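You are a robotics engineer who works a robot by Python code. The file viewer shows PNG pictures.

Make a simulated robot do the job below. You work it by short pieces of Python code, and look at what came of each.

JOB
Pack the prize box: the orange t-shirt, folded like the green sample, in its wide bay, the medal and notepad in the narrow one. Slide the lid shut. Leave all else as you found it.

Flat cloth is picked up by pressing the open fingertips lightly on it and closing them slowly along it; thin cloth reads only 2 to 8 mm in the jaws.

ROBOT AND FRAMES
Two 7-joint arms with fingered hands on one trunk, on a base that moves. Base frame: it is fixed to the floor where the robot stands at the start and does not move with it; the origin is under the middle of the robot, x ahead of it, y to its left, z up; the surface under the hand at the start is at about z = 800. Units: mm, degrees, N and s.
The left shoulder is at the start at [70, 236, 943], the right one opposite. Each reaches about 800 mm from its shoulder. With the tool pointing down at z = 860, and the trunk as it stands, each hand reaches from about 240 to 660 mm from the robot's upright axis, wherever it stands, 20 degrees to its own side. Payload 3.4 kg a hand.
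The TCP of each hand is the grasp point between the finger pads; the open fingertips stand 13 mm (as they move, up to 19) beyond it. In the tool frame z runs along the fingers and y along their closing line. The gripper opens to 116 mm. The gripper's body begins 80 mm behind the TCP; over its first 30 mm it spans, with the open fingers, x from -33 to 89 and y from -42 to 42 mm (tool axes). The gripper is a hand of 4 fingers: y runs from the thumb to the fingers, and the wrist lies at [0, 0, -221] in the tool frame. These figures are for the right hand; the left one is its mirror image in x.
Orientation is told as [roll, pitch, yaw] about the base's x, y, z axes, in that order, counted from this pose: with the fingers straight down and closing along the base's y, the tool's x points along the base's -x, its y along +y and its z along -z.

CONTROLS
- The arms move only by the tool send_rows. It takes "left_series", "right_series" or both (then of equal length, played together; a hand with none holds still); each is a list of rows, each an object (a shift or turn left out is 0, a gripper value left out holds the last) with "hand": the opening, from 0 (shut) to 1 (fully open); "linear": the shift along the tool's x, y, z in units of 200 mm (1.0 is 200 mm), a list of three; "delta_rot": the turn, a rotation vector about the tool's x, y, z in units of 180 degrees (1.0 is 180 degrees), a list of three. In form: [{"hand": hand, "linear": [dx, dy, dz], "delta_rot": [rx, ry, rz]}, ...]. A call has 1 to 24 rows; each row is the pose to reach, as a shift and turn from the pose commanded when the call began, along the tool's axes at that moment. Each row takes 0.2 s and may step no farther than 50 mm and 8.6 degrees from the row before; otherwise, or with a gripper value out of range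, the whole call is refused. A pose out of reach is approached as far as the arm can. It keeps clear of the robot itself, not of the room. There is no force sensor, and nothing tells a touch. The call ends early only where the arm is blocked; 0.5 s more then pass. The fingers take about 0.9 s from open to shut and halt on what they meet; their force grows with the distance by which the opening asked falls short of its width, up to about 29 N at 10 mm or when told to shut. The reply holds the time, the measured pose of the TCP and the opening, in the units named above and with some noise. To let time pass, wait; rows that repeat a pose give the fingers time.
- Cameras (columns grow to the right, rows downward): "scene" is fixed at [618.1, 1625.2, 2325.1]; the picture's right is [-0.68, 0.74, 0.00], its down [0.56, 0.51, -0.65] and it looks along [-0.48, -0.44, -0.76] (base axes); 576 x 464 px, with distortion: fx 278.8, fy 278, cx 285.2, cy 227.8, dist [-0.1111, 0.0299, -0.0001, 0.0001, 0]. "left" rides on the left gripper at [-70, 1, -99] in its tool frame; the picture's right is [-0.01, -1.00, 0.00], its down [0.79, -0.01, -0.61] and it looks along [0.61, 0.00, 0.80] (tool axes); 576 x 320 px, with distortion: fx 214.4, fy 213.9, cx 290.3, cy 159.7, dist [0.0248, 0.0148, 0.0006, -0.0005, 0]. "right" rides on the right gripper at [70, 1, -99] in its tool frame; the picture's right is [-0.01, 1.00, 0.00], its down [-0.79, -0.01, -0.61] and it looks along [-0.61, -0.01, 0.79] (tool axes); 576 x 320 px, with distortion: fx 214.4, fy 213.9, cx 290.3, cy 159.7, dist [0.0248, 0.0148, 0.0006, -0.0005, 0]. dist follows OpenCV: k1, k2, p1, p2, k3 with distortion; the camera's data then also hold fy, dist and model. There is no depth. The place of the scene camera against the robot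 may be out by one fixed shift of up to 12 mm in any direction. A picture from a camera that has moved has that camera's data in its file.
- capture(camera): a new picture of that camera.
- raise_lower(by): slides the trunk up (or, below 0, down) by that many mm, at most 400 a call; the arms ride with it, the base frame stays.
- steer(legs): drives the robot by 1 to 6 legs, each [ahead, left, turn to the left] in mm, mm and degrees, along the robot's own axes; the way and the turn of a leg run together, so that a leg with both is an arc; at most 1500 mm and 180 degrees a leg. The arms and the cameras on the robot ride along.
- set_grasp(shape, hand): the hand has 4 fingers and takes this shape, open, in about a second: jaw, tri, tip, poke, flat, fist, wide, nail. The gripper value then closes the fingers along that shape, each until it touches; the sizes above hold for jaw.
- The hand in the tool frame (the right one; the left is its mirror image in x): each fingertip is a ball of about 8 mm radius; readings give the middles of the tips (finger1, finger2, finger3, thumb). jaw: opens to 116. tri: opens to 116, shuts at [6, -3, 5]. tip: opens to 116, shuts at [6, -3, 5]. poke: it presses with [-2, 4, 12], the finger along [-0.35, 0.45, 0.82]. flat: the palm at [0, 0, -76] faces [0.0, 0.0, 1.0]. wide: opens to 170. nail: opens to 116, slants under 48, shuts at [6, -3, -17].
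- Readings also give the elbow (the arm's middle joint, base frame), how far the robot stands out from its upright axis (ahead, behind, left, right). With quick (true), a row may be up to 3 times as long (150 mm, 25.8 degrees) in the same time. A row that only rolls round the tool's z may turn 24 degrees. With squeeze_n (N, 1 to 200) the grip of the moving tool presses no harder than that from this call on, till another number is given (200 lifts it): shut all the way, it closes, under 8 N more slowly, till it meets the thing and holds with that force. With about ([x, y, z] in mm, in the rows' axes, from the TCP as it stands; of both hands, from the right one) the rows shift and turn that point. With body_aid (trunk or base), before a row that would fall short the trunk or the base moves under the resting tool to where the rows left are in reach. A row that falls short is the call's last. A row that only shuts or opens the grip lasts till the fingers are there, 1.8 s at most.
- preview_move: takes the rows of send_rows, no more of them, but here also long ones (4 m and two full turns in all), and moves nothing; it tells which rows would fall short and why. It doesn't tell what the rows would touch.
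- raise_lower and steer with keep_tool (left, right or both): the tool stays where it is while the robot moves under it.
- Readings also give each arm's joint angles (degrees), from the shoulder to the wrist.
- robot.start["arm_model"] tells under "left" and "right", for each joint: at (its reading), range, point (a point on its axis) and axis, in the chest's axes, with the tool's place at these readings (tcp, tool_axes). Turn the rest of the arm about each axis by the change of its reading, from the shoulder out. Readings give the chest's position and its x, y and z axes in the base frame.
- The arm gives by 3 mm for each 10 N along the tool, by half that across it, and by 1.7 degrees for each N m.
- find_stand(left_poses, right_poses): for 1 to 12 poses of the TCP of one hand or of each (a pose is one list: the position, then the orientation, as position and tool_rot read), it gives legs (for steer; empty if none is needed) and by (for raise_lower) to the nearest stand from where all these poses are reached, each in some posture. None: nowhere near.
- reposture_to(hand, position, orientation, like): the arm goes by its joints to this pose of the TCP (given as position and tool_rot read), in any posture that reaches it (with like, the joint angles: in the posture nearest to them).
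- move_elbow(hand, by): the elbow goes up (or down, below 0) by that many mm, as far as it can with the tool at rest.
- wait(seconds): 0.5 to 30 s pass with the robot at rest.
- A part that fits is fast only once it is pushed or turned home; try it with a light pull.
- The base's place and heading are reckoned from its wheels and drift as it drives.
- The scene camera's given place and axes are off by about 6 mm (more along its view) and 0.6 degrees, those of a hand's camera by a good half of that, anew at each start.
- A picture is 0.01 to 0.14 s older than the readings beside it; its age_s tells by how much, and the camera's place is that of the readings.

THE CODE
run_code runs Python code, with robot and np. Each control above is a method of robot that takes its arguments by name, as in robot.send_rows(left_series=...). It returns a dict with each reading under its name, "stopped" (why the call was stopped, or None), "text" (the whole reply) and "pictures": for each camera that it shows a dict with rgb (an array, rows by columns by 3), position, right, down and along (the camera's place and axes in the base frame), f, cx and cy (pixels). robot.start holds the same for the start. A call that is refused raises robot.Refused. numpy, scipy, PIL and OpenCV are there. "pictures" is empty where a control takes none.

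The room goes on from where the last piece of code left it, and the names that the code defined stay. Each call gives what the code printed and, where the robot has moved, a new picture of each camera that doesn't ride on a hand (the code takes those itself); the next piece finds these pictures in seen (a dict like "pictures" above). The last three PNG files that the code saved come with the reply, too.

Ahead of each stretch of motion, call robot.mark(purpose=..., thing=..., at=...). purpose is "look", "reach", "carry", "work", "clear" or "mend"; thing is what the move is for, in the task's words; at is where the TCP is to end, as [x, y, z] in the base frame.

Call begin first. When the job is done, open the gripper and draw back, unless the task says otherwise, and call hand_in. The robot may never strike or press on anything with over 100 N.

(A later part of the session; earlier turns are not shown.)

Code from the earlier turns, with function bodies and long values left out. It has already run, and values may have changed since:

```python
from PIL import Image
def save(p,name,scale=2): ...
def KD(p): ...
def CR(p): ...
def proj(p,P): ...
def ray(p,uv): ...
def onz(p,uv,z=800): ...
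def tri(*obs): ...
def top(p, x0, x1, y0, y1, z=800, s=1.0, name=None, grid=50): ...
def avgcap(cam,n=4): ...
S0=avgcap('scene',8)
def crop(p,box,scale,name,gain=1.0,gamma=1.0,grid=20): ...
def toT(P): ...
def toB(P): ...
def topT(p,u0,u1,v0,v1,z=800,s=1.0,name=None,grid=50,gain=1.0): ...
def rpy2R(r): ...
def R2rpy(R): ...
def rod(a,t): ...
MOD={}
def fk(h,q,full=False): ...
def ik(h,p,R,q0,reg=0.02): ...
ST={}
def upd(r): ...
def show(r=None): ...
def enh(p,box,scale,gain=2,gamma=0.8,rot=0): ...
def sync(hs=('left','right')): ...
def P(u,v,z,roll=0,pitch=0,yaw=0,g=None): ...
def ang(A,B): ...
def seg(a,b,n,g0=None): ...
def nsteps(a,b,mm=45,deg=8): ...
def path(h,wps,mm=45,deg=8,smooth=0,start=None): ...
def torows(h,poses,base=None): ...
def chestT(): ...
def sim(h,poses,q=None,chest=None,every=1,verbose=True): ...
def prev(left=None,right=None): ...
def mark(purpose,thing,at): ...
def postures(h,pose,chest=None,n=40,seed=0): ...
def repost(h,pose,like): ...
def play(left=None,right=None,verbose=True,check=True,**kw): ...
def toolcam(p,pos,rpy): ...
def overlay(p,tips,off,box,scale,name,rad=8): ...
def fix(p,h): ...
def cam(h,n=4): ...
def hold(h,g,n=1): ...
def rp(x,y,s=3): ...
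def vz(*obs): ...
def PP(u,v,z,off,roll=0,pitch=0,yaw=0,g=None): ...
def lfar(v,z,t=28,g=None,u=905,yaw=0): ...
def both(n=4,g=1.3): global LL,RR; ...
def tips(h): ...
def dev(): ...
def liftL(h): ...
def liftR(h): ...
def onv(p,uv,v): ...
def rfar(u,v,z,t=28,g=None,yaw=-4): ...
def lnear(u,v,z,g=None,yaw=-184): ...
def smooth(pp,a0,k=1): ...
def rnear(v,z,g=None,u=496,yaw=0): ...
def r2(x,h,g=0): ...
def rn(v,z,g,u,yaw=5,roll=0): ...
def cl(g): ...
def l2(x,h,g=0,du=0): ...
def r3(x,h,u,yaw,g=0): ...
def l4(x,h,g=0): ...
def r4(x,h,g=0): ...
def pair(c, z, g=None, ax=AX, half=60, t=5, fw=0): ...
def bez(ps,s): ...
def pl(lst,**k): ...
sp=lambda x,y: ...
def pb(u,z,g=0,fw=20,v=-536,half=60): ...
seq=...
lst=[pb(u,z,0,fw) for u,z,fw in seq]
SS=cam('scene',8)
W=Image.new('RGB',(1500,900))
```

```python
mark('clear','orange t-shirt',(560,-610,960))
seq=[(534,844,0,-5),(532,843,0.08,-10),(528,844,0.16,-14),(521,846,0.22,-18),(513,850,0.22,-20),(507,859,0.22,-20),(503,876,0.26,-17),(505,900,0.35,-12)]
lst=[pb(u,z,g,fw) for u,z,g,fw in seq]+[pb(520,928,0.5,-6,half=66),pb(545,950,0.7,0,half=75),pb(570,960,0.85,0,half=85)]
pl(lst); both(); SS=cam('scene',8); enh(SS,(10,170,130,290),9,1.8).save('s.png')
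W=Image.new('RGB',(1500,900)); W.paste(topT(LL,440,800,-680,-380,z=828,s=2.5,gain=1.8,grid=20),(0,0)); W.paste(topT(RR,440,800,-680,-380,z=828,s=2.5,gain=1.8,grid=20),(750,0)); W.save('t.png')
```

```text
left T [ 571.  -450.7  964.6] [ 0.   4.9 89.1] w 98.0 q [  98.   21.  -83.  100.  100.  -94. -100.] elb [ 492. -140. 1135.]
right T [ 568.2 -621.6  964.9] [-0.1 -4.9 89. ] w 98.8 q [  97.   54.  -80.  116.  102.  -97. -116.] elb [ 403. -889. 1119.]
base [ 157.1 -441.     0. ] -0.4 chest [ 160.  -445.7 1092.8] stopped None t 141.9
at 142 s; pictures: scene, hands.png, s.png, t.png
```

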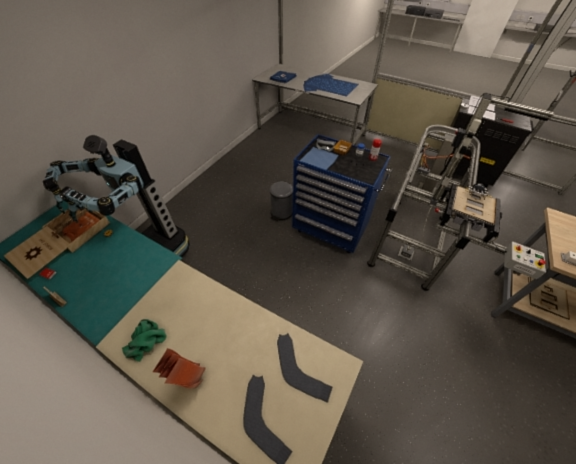

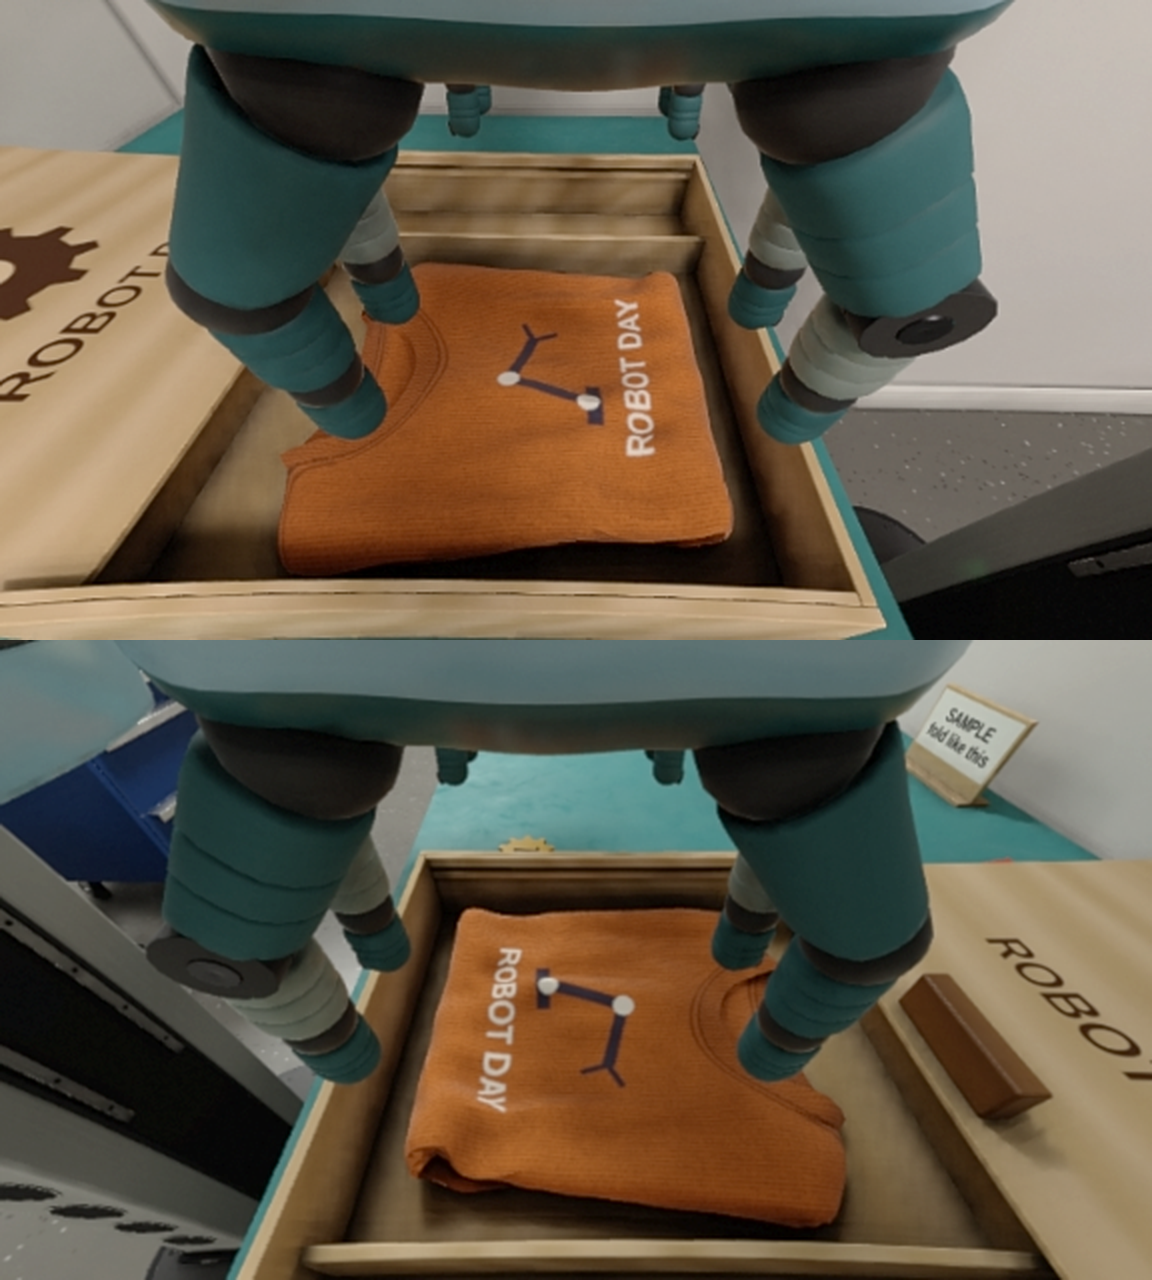

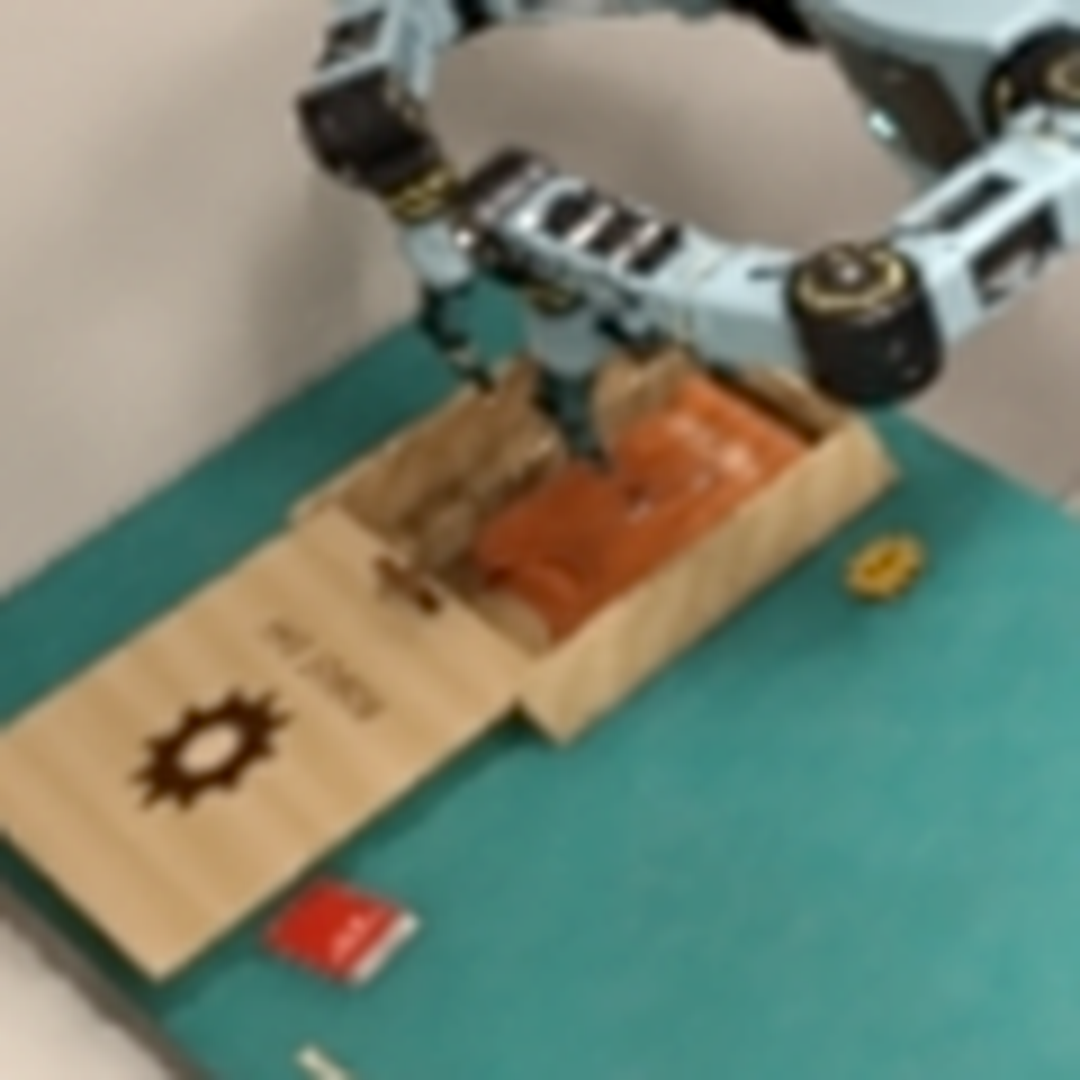

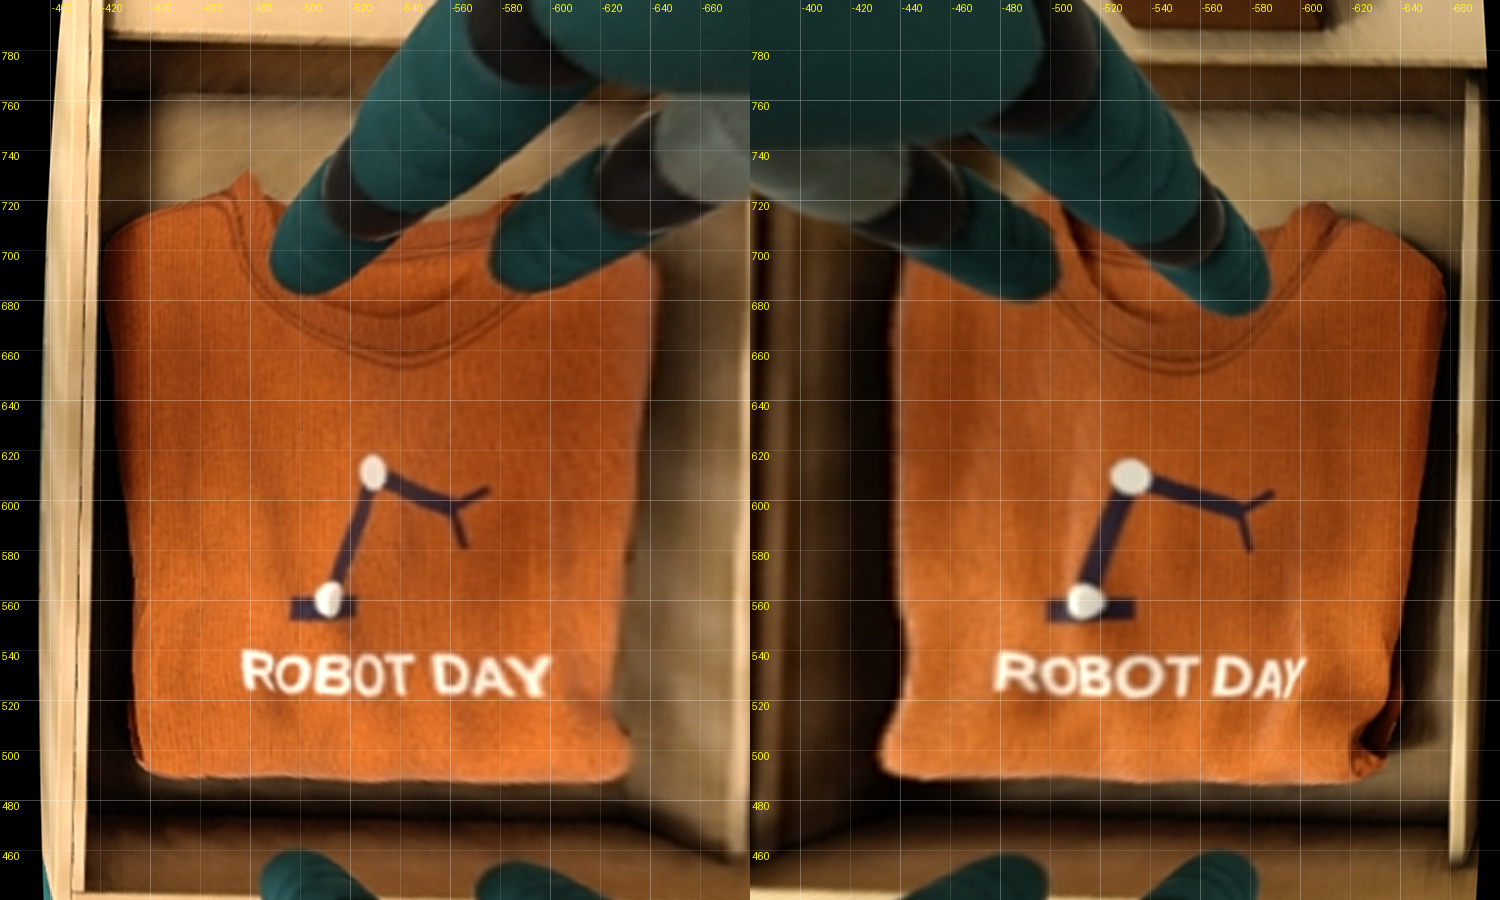

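```python
show()
S=cam('scene',4)
both()
```

```text
left T [ 571.  -450.7  964.6] [ 0.   4.9 89.1] w 98.0 q [  98.   21.  -83.  100.  100.  -94. -100.] elb [ 492. -140. 1135.]
right T [ 568.2 -621.6  964.9] [-0.1 -4.9 89. ] w 98.8 q [  97.   54.  -80.  116.  102.  -97. -116.] elb [ 403. -889. 1119.]
base [ 157.1 -441.     0. ] -0.4 chest [ 160.  -445.7 1092.8] stopped None t 141.9
at 142 s; pictures: hands.png
```

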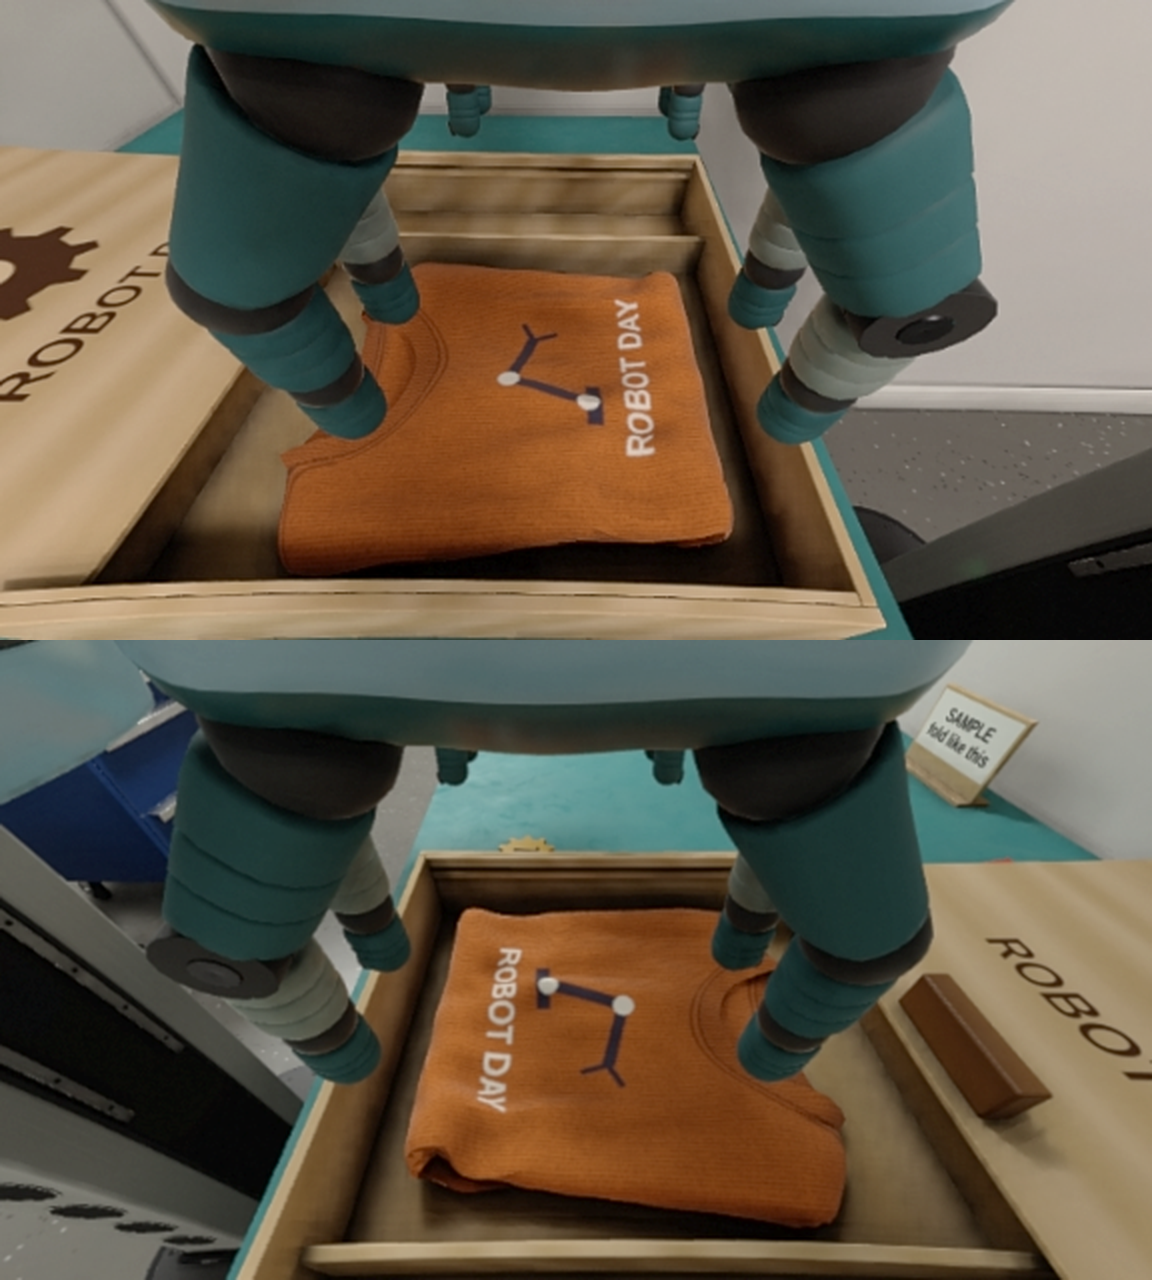

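```python
show()
S=cam('scene',8)
enh(S,(0,0,576,464),2,1.2,0.9).save('a.png')
topT(S,350,1150,-900,0,z=805,s=1.2,name='b.png',gain=1.2)
topT(S0,350,1150,-900,0,z=805,s=1.2,name='c.png',gain=1.2)
```

```text
left T [ 571.  -450.7  964.6] [ 0.   4.9 89.1] w 98.0 q [  98.   21.  -83.  100.  100.  -94. -100.] elb [ 492. -140. 1135.]
right T [ 568.2 -621.6  964.9] [-0.1 -4.9 89. ] w 98.8 q [  97.   54.  -80.  116.  102.  -97. -116.] elb [ 403. -889. 1119.]
base [ 157.1 -441.     0. ] -0.4 chest [ 160.  -445.7 1092.8] stopped None t 141.9
at 142 s; pictures: a.png, b.png, c.png
```

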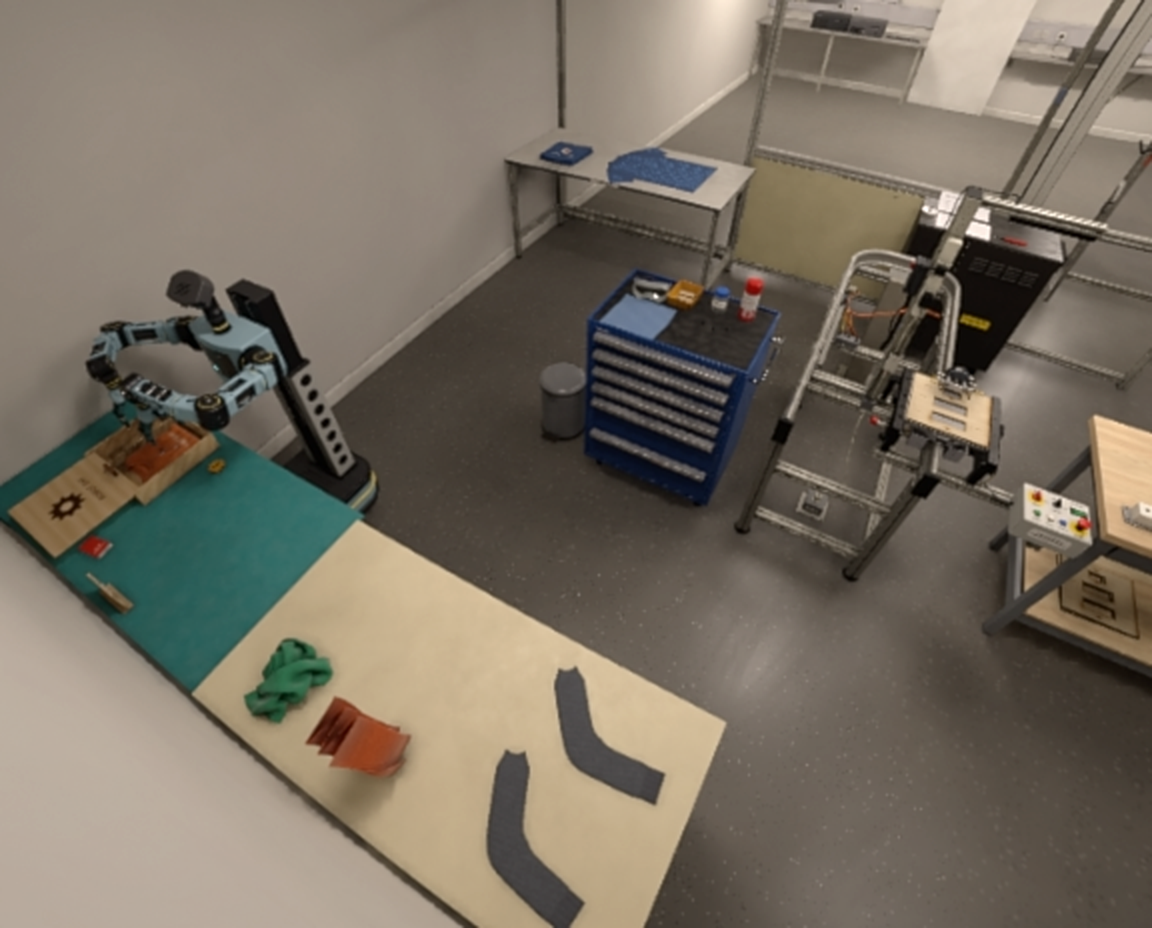

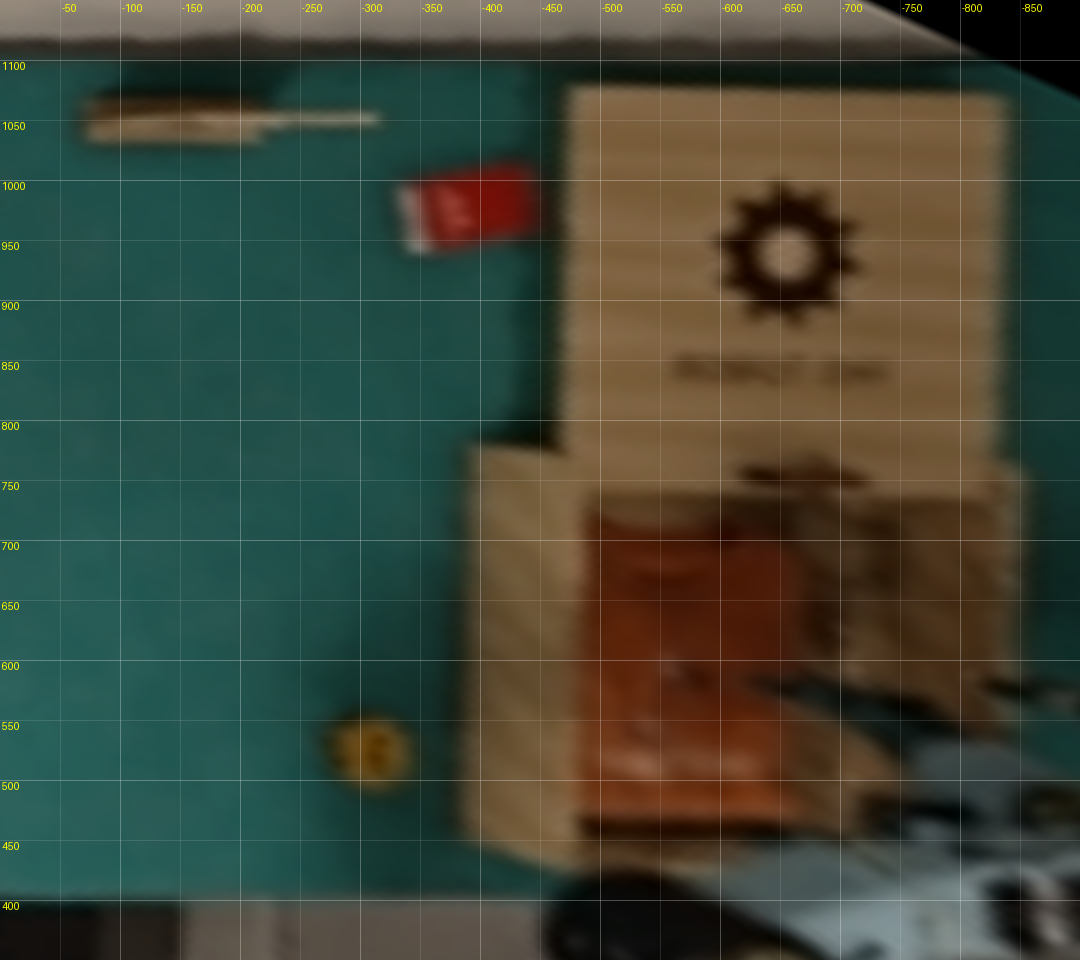

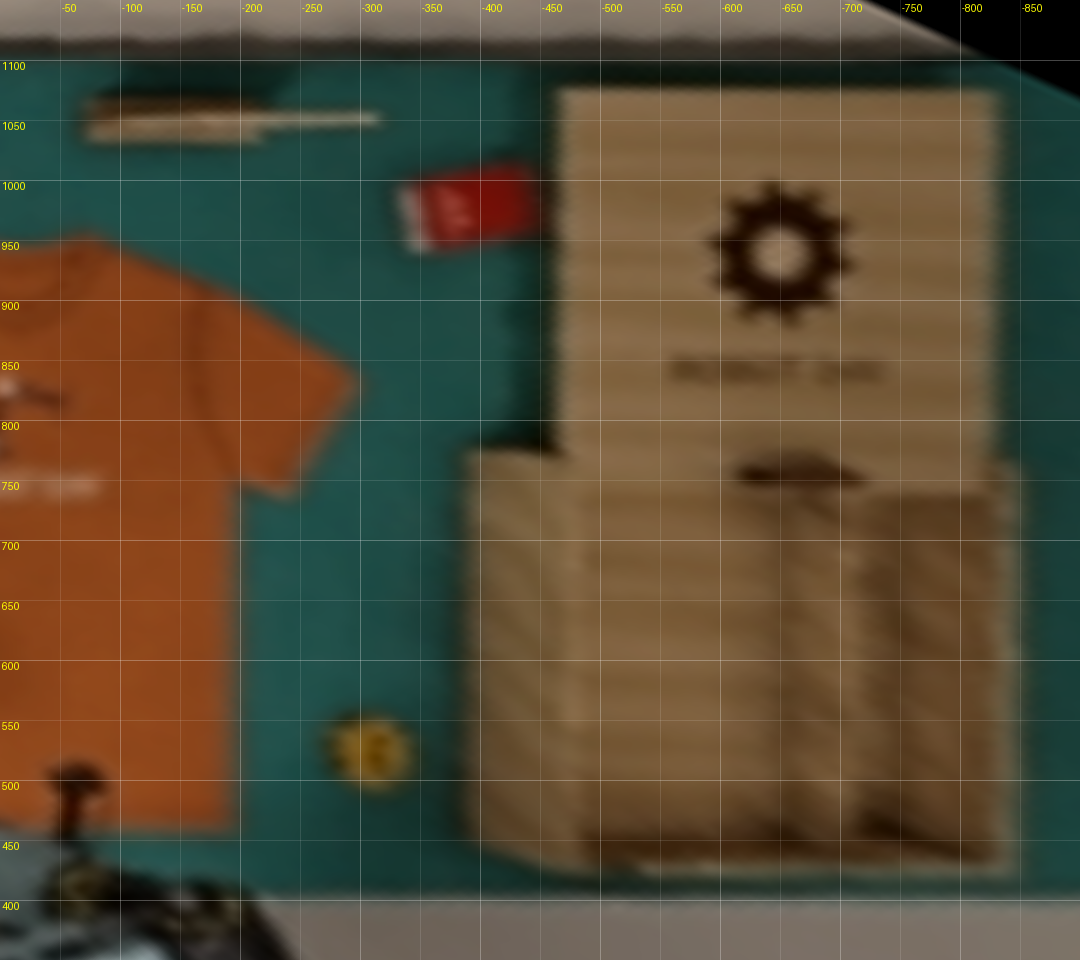

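```python
Lp=path('left',[P(600,-300,985,0,3,89,0.85),P(640,-90,985,0,0,95,0.8)],mm=42,smooth=2)
Rp=path('right',[P(545,-440,955,0,-3,89,0.78),P(525,-312,890,0,0,90,0.7)],mm=36,smooth=2)
print(len(Lp),len(Rp))
sim('left',Lp,every=2); q,_=sim('right',Rp,every=2)
n=max(len(Lp),len(Rp)); 
prev(Lp+[Lp[-1]]*(n-len(Lp)),Rp+[Rp[-1]]*(n-len(Rp)))
R2=path('right',[P(525,-310,812,0,0,90),P(525,-330,920,0,0,90),P(540,-705,920,0,0,90),P(540,-705,820,0,0,90)],start=Rp[-1])
sim('right',R2,q=q,every=2)
print(MOD['right']['rng'])
print(ST['text'] if 'text' in ST else ST.keys())
```

```text
10 11
left 0 [ 579. -413.  970.] [  98.   28.  -82.  102.  101.  -95. -104.] 0.0 0.0 elb [ 483. -112. 1134.]
left 2 [ 593. -338.  980.] [  99.   40.  -81.  106.  102.  -99. -113.] 0.0 0.0 elb [ 456.  -61. 1132.]
left 4 [ 607. -265.  985.] [  99.   50.  -81.  105.  101. -102. -122.] 0.0 0.0 elb [ 426.  -22. 1128.]
left 6 [ 620. -195.  985.] [  99.   58.  -81.  102.   99. -104. -131.] 0.0 0.0 elb [ 399.    4. 1124.]
left 8 [ 633. -125.  985.] [  99.   63.  -82.   96.   96. -106. -141.] 0.0 0.0 elb [ 378.   19. 1121.]
left 9 [640. -90. 985.] [  99.   65.  -82.   92.   95. -106. -147.] 0.0 0.0 elb [ 371.   24. 1120.]
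right 0 [ 565. -591.  963.] [  97.   49.  -81.  115.  102.  -97. -112.] 0.0 0.0 elb [ 423. -872. 1121.]
right 2 [ 557. -531.  960.] [  97.   37.  -82.  113.  101.  -95. -103.] 0.0 0.0 elb [ 456. -829. 1127.]
right 4 [ 549. -471.  956.] [ 98.  25. -83. 107. 100. -94. -97.] 0.0 0.0 elb [ 481. -777. 1132.]
right 6 [ 541. -415.  941.] [ 98.  14. -85. 100.  99. -93. -93.] 0.0 0.0 elb [ 495. -724. 1131.]
right 8 [ 533. -363.  916.] [ 96.   3. -88.  92.  96. -91. -91.] 0.0 0.0 elb [ 498. -670. 1124.]
right 10 [ 525. -312.  890.] [ 94.  -9. -91.  81.  95. -89. -91.] 0.0 0.0 elb [ 491. -615. 1113.]
every row is in reach
left fingertips at the last pose, as now bent (base frame): [[584.0, 55.0, 980.0], [596.0, 19.0, 980.0], [704.0, 54.0, 980.0], [692.0, 90.0, 981.0]]
right fingertips at the last pose, as now bent (base frame): [[530.0, -219.0, 885.0], [521.0, -182.0, 885.0], [632.0, -156.0, 885.0], [641.0, -193.0, 885.0]]
right 0 [ 525. -311.  851.] [ 91.  -9. -95.  80.  92. -86. -91.] 0.0 0.0 elb [ 491. -613. 1095.]
right 2 [ 525. -317.  848.] [ 91.  -8. -95.  82.  91. -85. -91.] 0.0 0.0 elb [ 493. -619. 1094.]
right 4 [ 525. -330.  920.] [ 97.  -5. -88.  85.  97. -92. -91.] 0.0 0.0 elb [ 493. -633. 1127.]
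right 6 [ 528. -413.  920.] [ 97.  12. -88. 102.  97. -92. -91.] 0.0 0.0 elb [ 496. -716. 1126.]
right 8 [ 532. -497.  920.] [ 96.  30. -87. 114.  97. -93. -95.] 0.0 0.0 elb [ 475. -795. 1122.]
right 10 [ 535. -580.  920.] [  96.   47.  -87.  122.   97.  -94. -105.] 0.0 0.0 elb [ 430. -865. 1116.]
right 12 [ 538. -663.  920.] [  96.   63.  -87.  125.   97.  -95. -118.] 0.0 0.0 elb [ 371. -916. 1109.]
right 14 [ 540. -705.  887.] [  92.   71.  -89.  126.   92.  -92. -126.] 0.0 0.0 elb [ 339. -934. 1097.]
right 16 [ 540. -705.  820.] [  85.   70.  -95.  125.   83.  -83. -126.] 0.0 0.0 elb [ 341. -932. 1080.]
[[ -66.  170.]
 [ -23.  147.]
 [-147.  147.]
 [   2.  144.]
 [-164.  164.]
 [-115.  115.]
 [-172.  172.]]
dict_keys(['stopped', 'clock', 'left_position', 'left_tool_rot', 'left_gripper_width', 'left_shape', 'left_fingertips', 'left_joint angles', 'left_elbow', 'right_position', 'right_tool_rot', 'right_gripper_width', 'right_shape', 'right_fingertips', 'right_joint angles', 'right_elbow', 'trunk travel left (down, up)', 'robot x, y, heading', 'stands out', 'chest position', 'chest axes', 'arm_model', 'right hand out of reach, approached as far as the arm can', "right joints allow a turn about the tool's z of", "left joints allow a turn about the tool's z of"])
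at 142 s; pictures: scene
```

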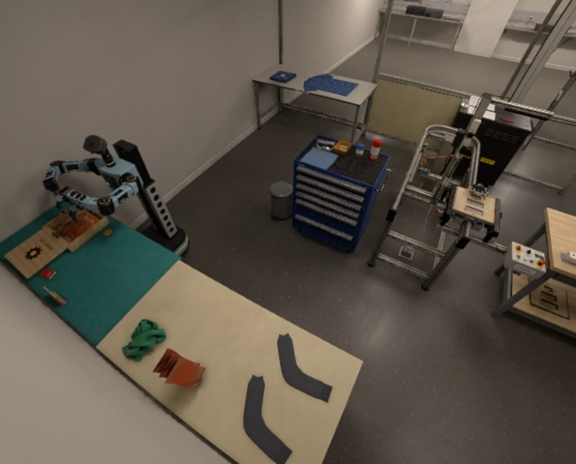

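```python
print(ST['stands out'], ST['trunk travel left (down, up)'])
# wall/floor line in the left picture (rotated, 2x)
pts=[rp(900,410,2),rp(1000,412,2),rp(1140,415,2)]
print([toT(x).round() for x in onz(LL,pts,0)])
# scene: baseboard/floor line
pts=[(375/2,372/2),(450/2,311/2),(515/2,259/2),(270/2,457/2)]
print([toT(x).round() for x in onz(S,pts,0)])
enh(S,(100,100,300,260),5,1.3,0.9).save('a.png')
enh(LL,(0,0,576,320),2,1.3,0.8,180).save('b.png')
for pose in [P(540,-705,820,0,0,90),P(540,-705,820,0,0,-90)]:
    o=postures('right',pose,n=30); print(o.round()[::3])
```

```text
[480.0, 260.0, 370.0, 510.0] [-600.0, 340.0]
[array([-338., -992.,    0.]), array([-592., -990.,    0.]), array([-918., -989.,    0.])]
[array([-756., -968.,    0.]), array([-1521.,  -954.,     0.]), array([-2347.,  -943.,     0.]), array([   86., -1002.,     0.])]
[[  30.   58.  -33.  125.   67. -107. -132.  324. -906.  965.    8.]
 [  48.   67.  -54.  125. -105.   96.   52.  331. -926. 1018.   19.]
 [ -53.  119.   39.  125.   94.  -66. -125.  355. -915. 1162.   13.]
 [ -38.  136.   18.  125.  -72.   48.   50.  371. -867. 1236.   11.]]
[[  23.   50.  -23.  125.   61. -114.   44.  320. -884.  931.    1.]
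 [  43.   65.  -49.  125.   74.  -98.   51.  330. -923. 1006.   17.]
 [  73.   70.  -81.  125.  -99.   87. -126.  338. -932. 1061.   19.]
 [  92.   70. -102.  125.   85.  -81.   54.  343. -932. 1090.   19.]
 [ -42.  129.   25.  125.  102.  -55.   53.  365. -889. 1209.   18.]]
at 142 s; pictures: a.png, b.png
```

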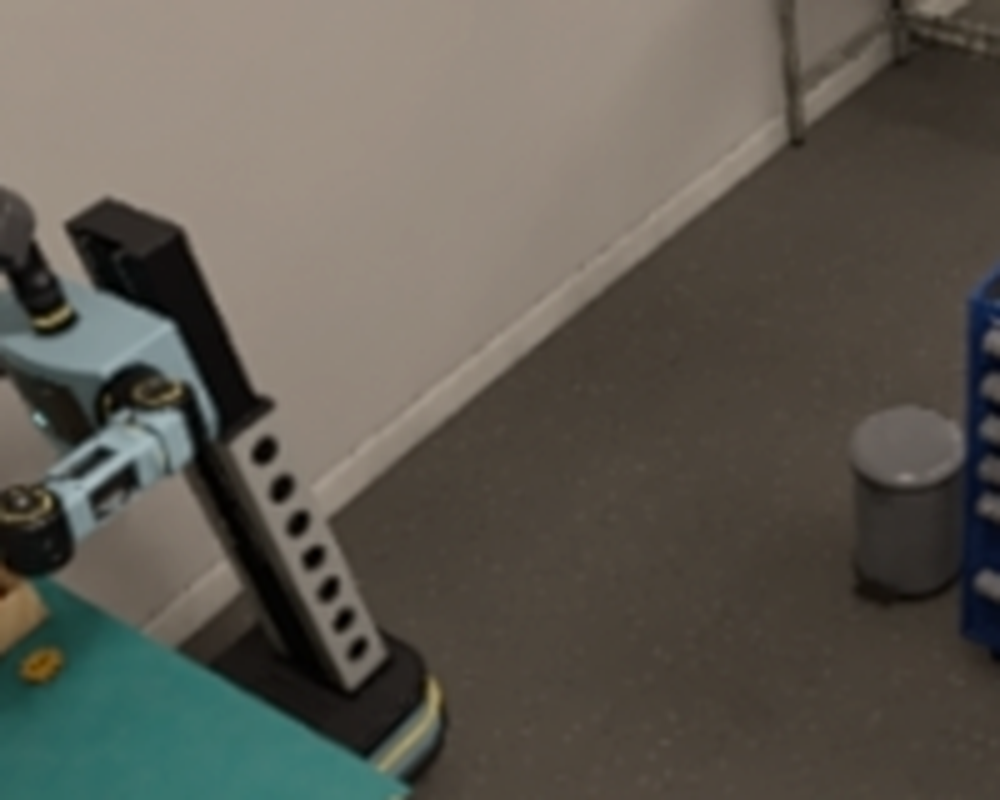

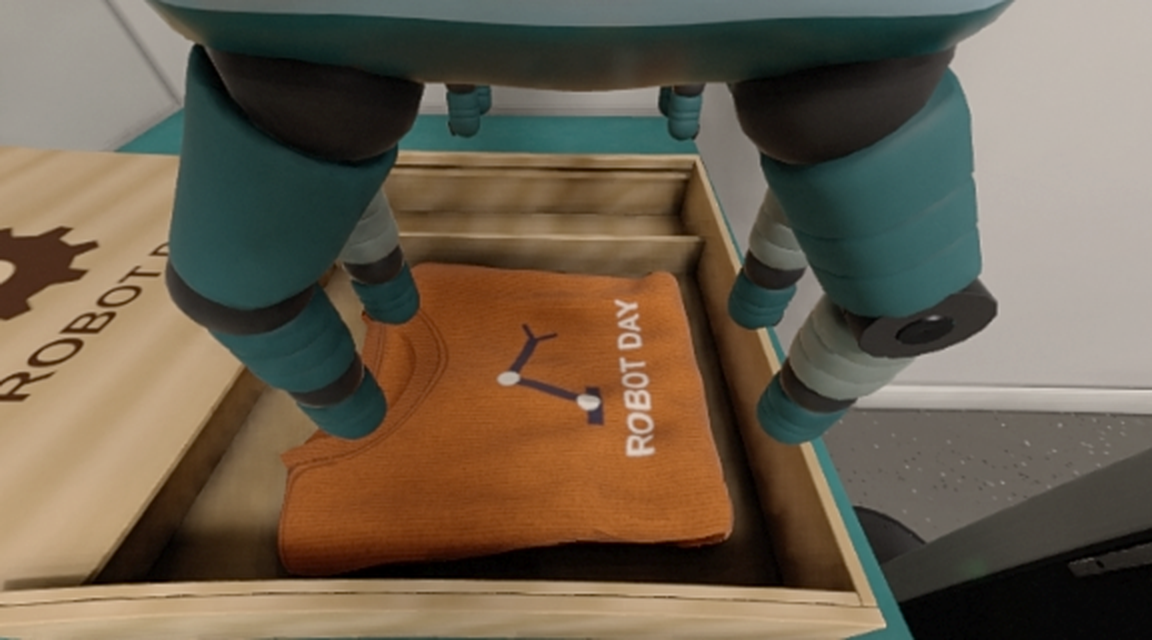

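```python
def onv(p,uv,v):
    d=np.array([toT(x) for x in ray(p,uv)]); o=toT(p['position']); return o+d*((v-o[1])/d[:,1])[:,None]
print(onv(RR,[rp(150,40,2),rp(140,100,2),rp(70,130,2),rp(5,160,2)],-441).round())
R2=path('right',[P(525,-310,812,0,0,90),P(525,-330,920,0,0,90),P(678,-705,920,0,0,90),P(678,-705,820,0,0,90)],start=Rp[-1])
sim('right',R2,q=q,every=3)
Lp=path('left',[P(605,-300,985,0,3,92,0.85),P(660,-130,985,0,0,98,0.75)],mm=42,smooth=2)
Rp=path('right',[P(545,-440,955,0,-3,89,0.78),P(525,-312,890,0,0,90,0.7)],mm=36,smooth=2)
mark('reach','medal',(525,-312,890))
play(left=Lp,right=Rp)
both()
```

```text
[[ 368. -441.  986.]
 [ 343. -441.  958.]
 [ 295. -441.  940.]
 [ 247. -441.  921.]]
right 0 [ 525. -311.  851.] [ 91.  -9. -95.  80.  92. -86. -91.] 0.0 0.0 elb [ 491. -613. 1095.]
right 3 [ 525. -323.  884.] [ 94.  -6. -91.  84.  94. -89. -90.] 0.0 0.0 elb [ 494. -626. 1111.]
right 6 [ 556. -405.  920.] [ 97.  10. -88.  94.  97. -92. -96.] 0.0 0.0 elb [ 498. -704. 1125.]
right 9 [ 602. -518.  920.] [  96.   29.  -88.  100.   96.  -94. -109.] 0.0 0.0 elb [ 475. -794. 1120.]
right 12 [ 647. -630.  920.] [  96.   43.  -89.   96.   95.  -95. -127.] 0.0 0.0 elb [ 441. -853. 1115.]
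right 15 [ 678. -705.  887.] [  93.   49.  -91.   89.   92.  -91. -141.] 0.0 0.0 elb [ 424. -873. 1101.]
right 17 [ 678. -705.  820.] [  86.   49.  -94.   88.   88.  -83. -141.] 0.0 0.0 elb [ 425. -871. 1077.]
left T [ 660.2 -130.5  985.2] [ 0.1  0.1 98.2] w 87.1 q [  98.   58.  -80.   90.   94. -106. -138.] elb [ 399.    5. 1122.]
right T [ 524.9 -312.3  890.5] [ 0.   0.  89.8] w 80.9 q [ 95.  -8. -91.  82.  95. -89. -90.] elb [ 492. -617. 1117.]
base [ 157.1 -441.     0. ] -0.4 chest [ 160.2 -443.2 1093.2] stopped None t 145.5
at 146 s; pictures: scene, hands.png
```

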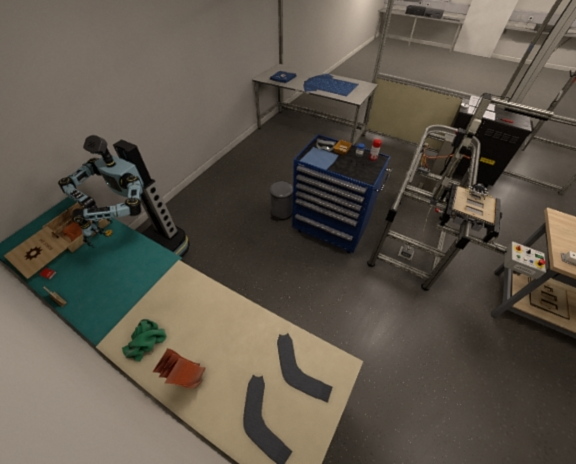

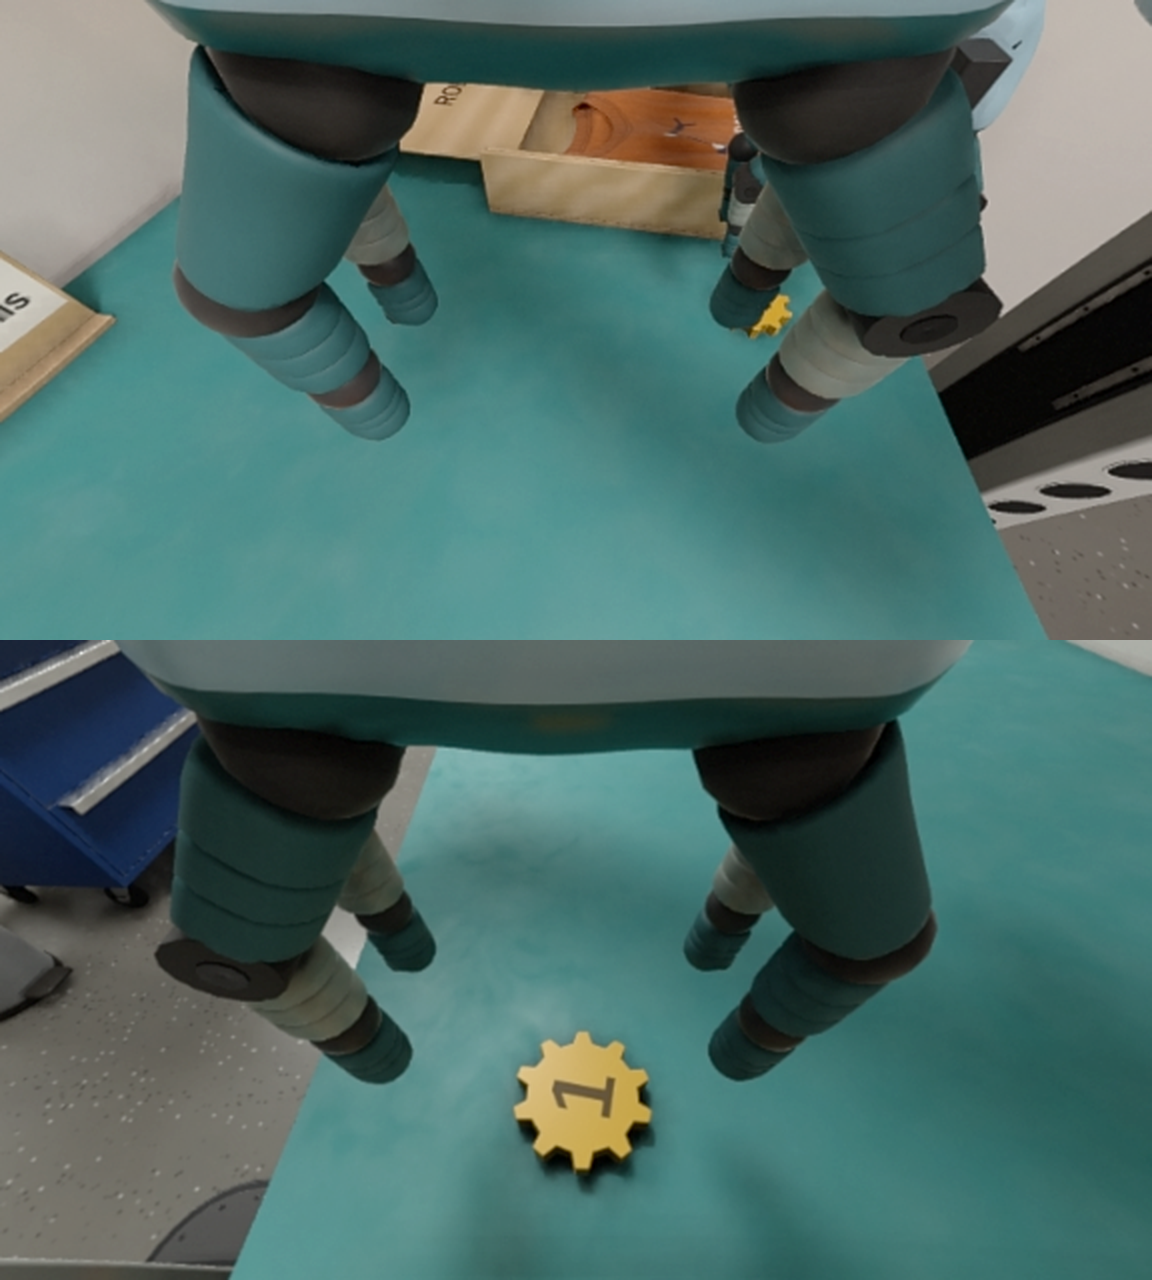

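```python
RR=cam('right',8)
enh(RR,(240,40,330,130),10,1.3,0.8,180).save('a.png')
topT(RR,475,585,-365,-255,z=808,s=8,name='b.png',grid=10,gain=1.3)
topT(LL,400,900,-600,-200,z=800,s=2,name='c.png',grid=50,gain=1.1)
print(toT(RR['position']))
```

```text
[ 528.2628944  -382.17848092  989.909     ]
at 146 s; pictures: a.png, b.png, c.png
```

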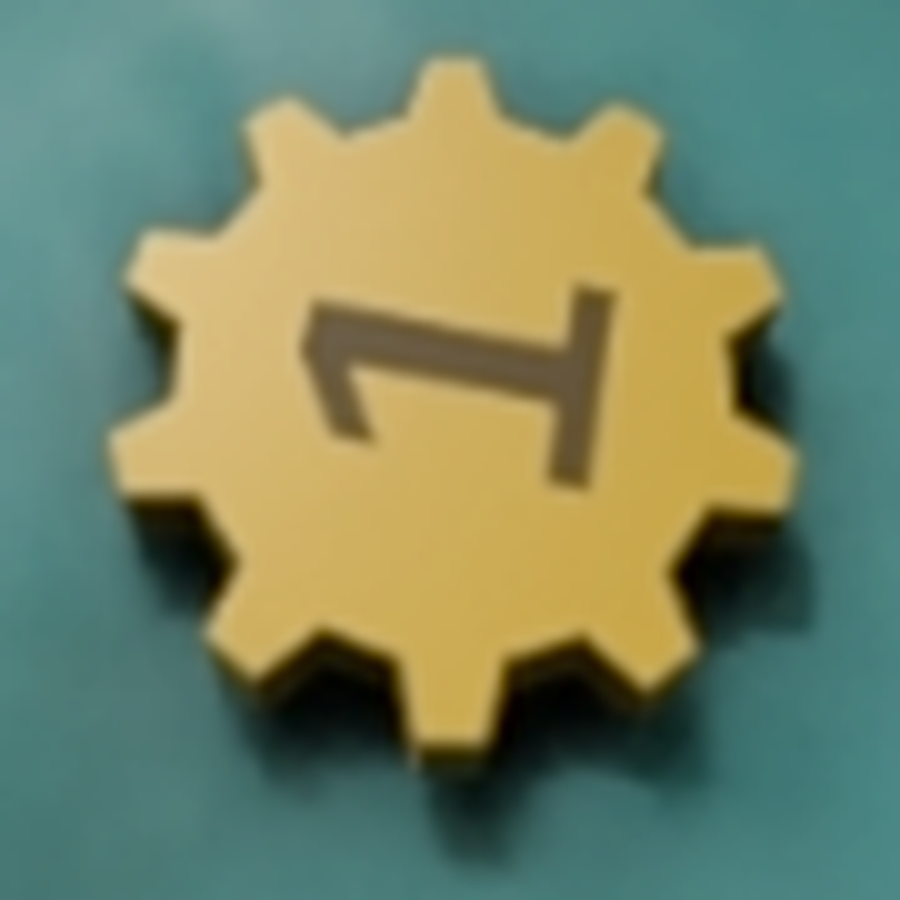

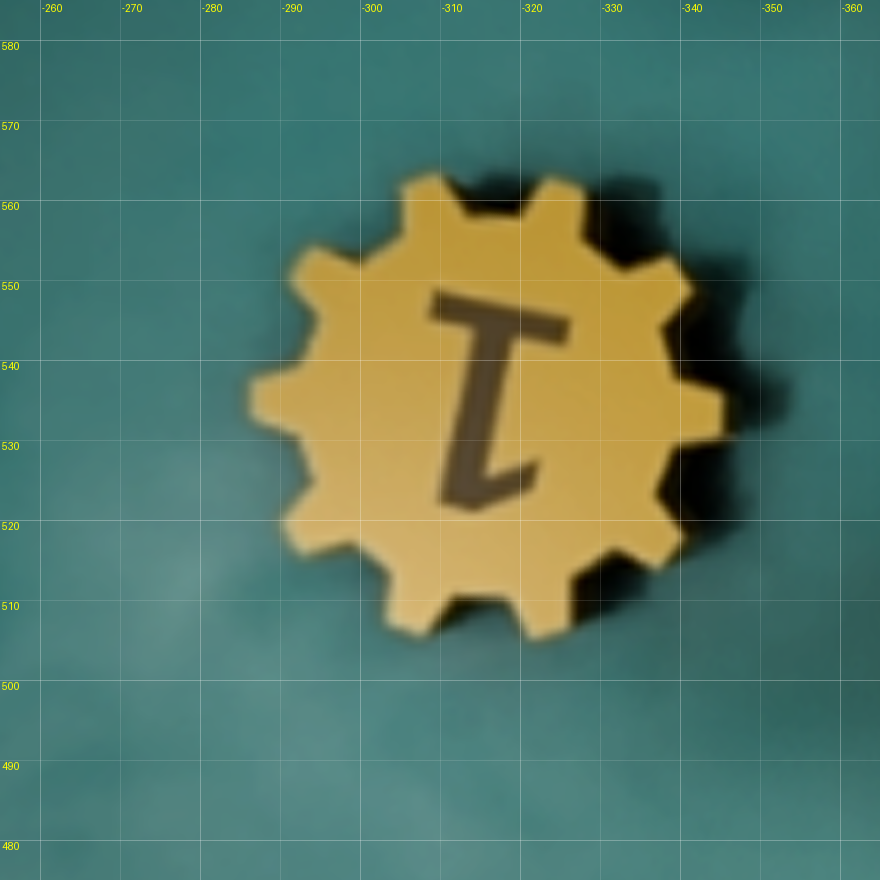

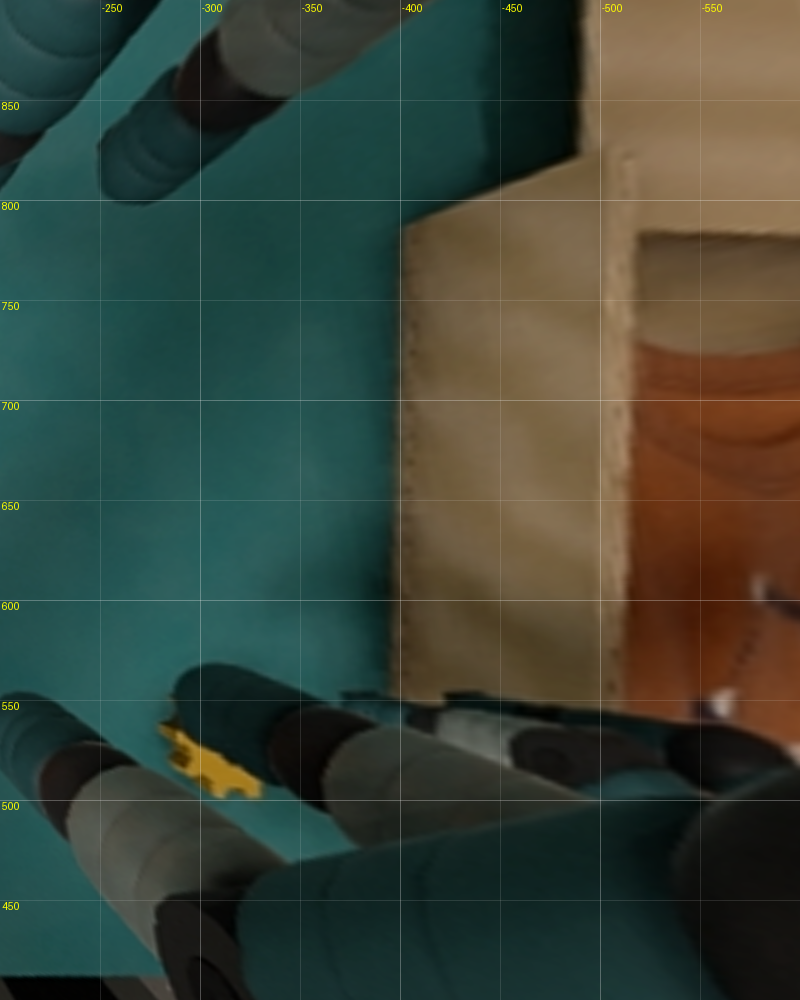

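```python
mark('reach','medal',(534,-315.5,814))
Rp=path('right',[P(533,-315,850,0,0,90,0.68)+(2,),P(534,-315.5,822,0,0,90,0.66)+(2,),P(534,-315.5,814,0,0,90,0.66)+(1,)])
play(right=Rp,verbose=False); dev()
play(right=[P(534,-315.5,814,0,0,90,0.0)],squeeze_n=15); dev()
RR=cam('right',4); enh(RR,(0,0,576,320),2,1.3,0.8,180).save('a.png')
```

```text
left dev [ 0.4 -0.4  0.3] w 87.1 tips [[606.4, -119.1, 981.5], [613.1, -155.6, 980.5], [713.7, -142.2, 980.0], [708.0, -104.1, 980.4]]
right dev [-0.2  0.1  0.2] w 77.3 tips [[487.3, -333.6, 808.9], [487.5, -296.6, 810.0], [579.9, -296.8, 809.2], [579.9, -334.1, 809.2]]
left T [ 660.4 -130.4  985.3] [ 0.1  0.2 98.2] w 87.1 q [  98.   58.  -80.   90.   94. -106. -138.] elb [ 399.    5. 1122.]
right T [ 533.8 -315.6  814.2] [ 0.   0.  89.8] w 40.6 q [ 88.  -8. -98.  80.  89. -82. -92.] elb [ 492. -617. 1078.]
base [ 157.1 -441.     0. ] -0.4 chest [ 160.3 -443.  1093.2] stopped None t 149.1
left dev [ 0.4 -0.4  0.3] w 87.1 tips [[606.4, -119.1, 981.5], [613.1, -155.6, 980.5], [713.7, -142.2, 980.0], [708.0, -104.1, 980.4]]
right dev [-0.2 -0.1  0.2] w 40.6 tips [[506.7, -334.9, 810.2], [504.7, -296.5, 809.8], [562.3, -297.3, 810.3], [561.0, -334.8, 809.5]]
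at 149 s; pictures: scene, a.png
```

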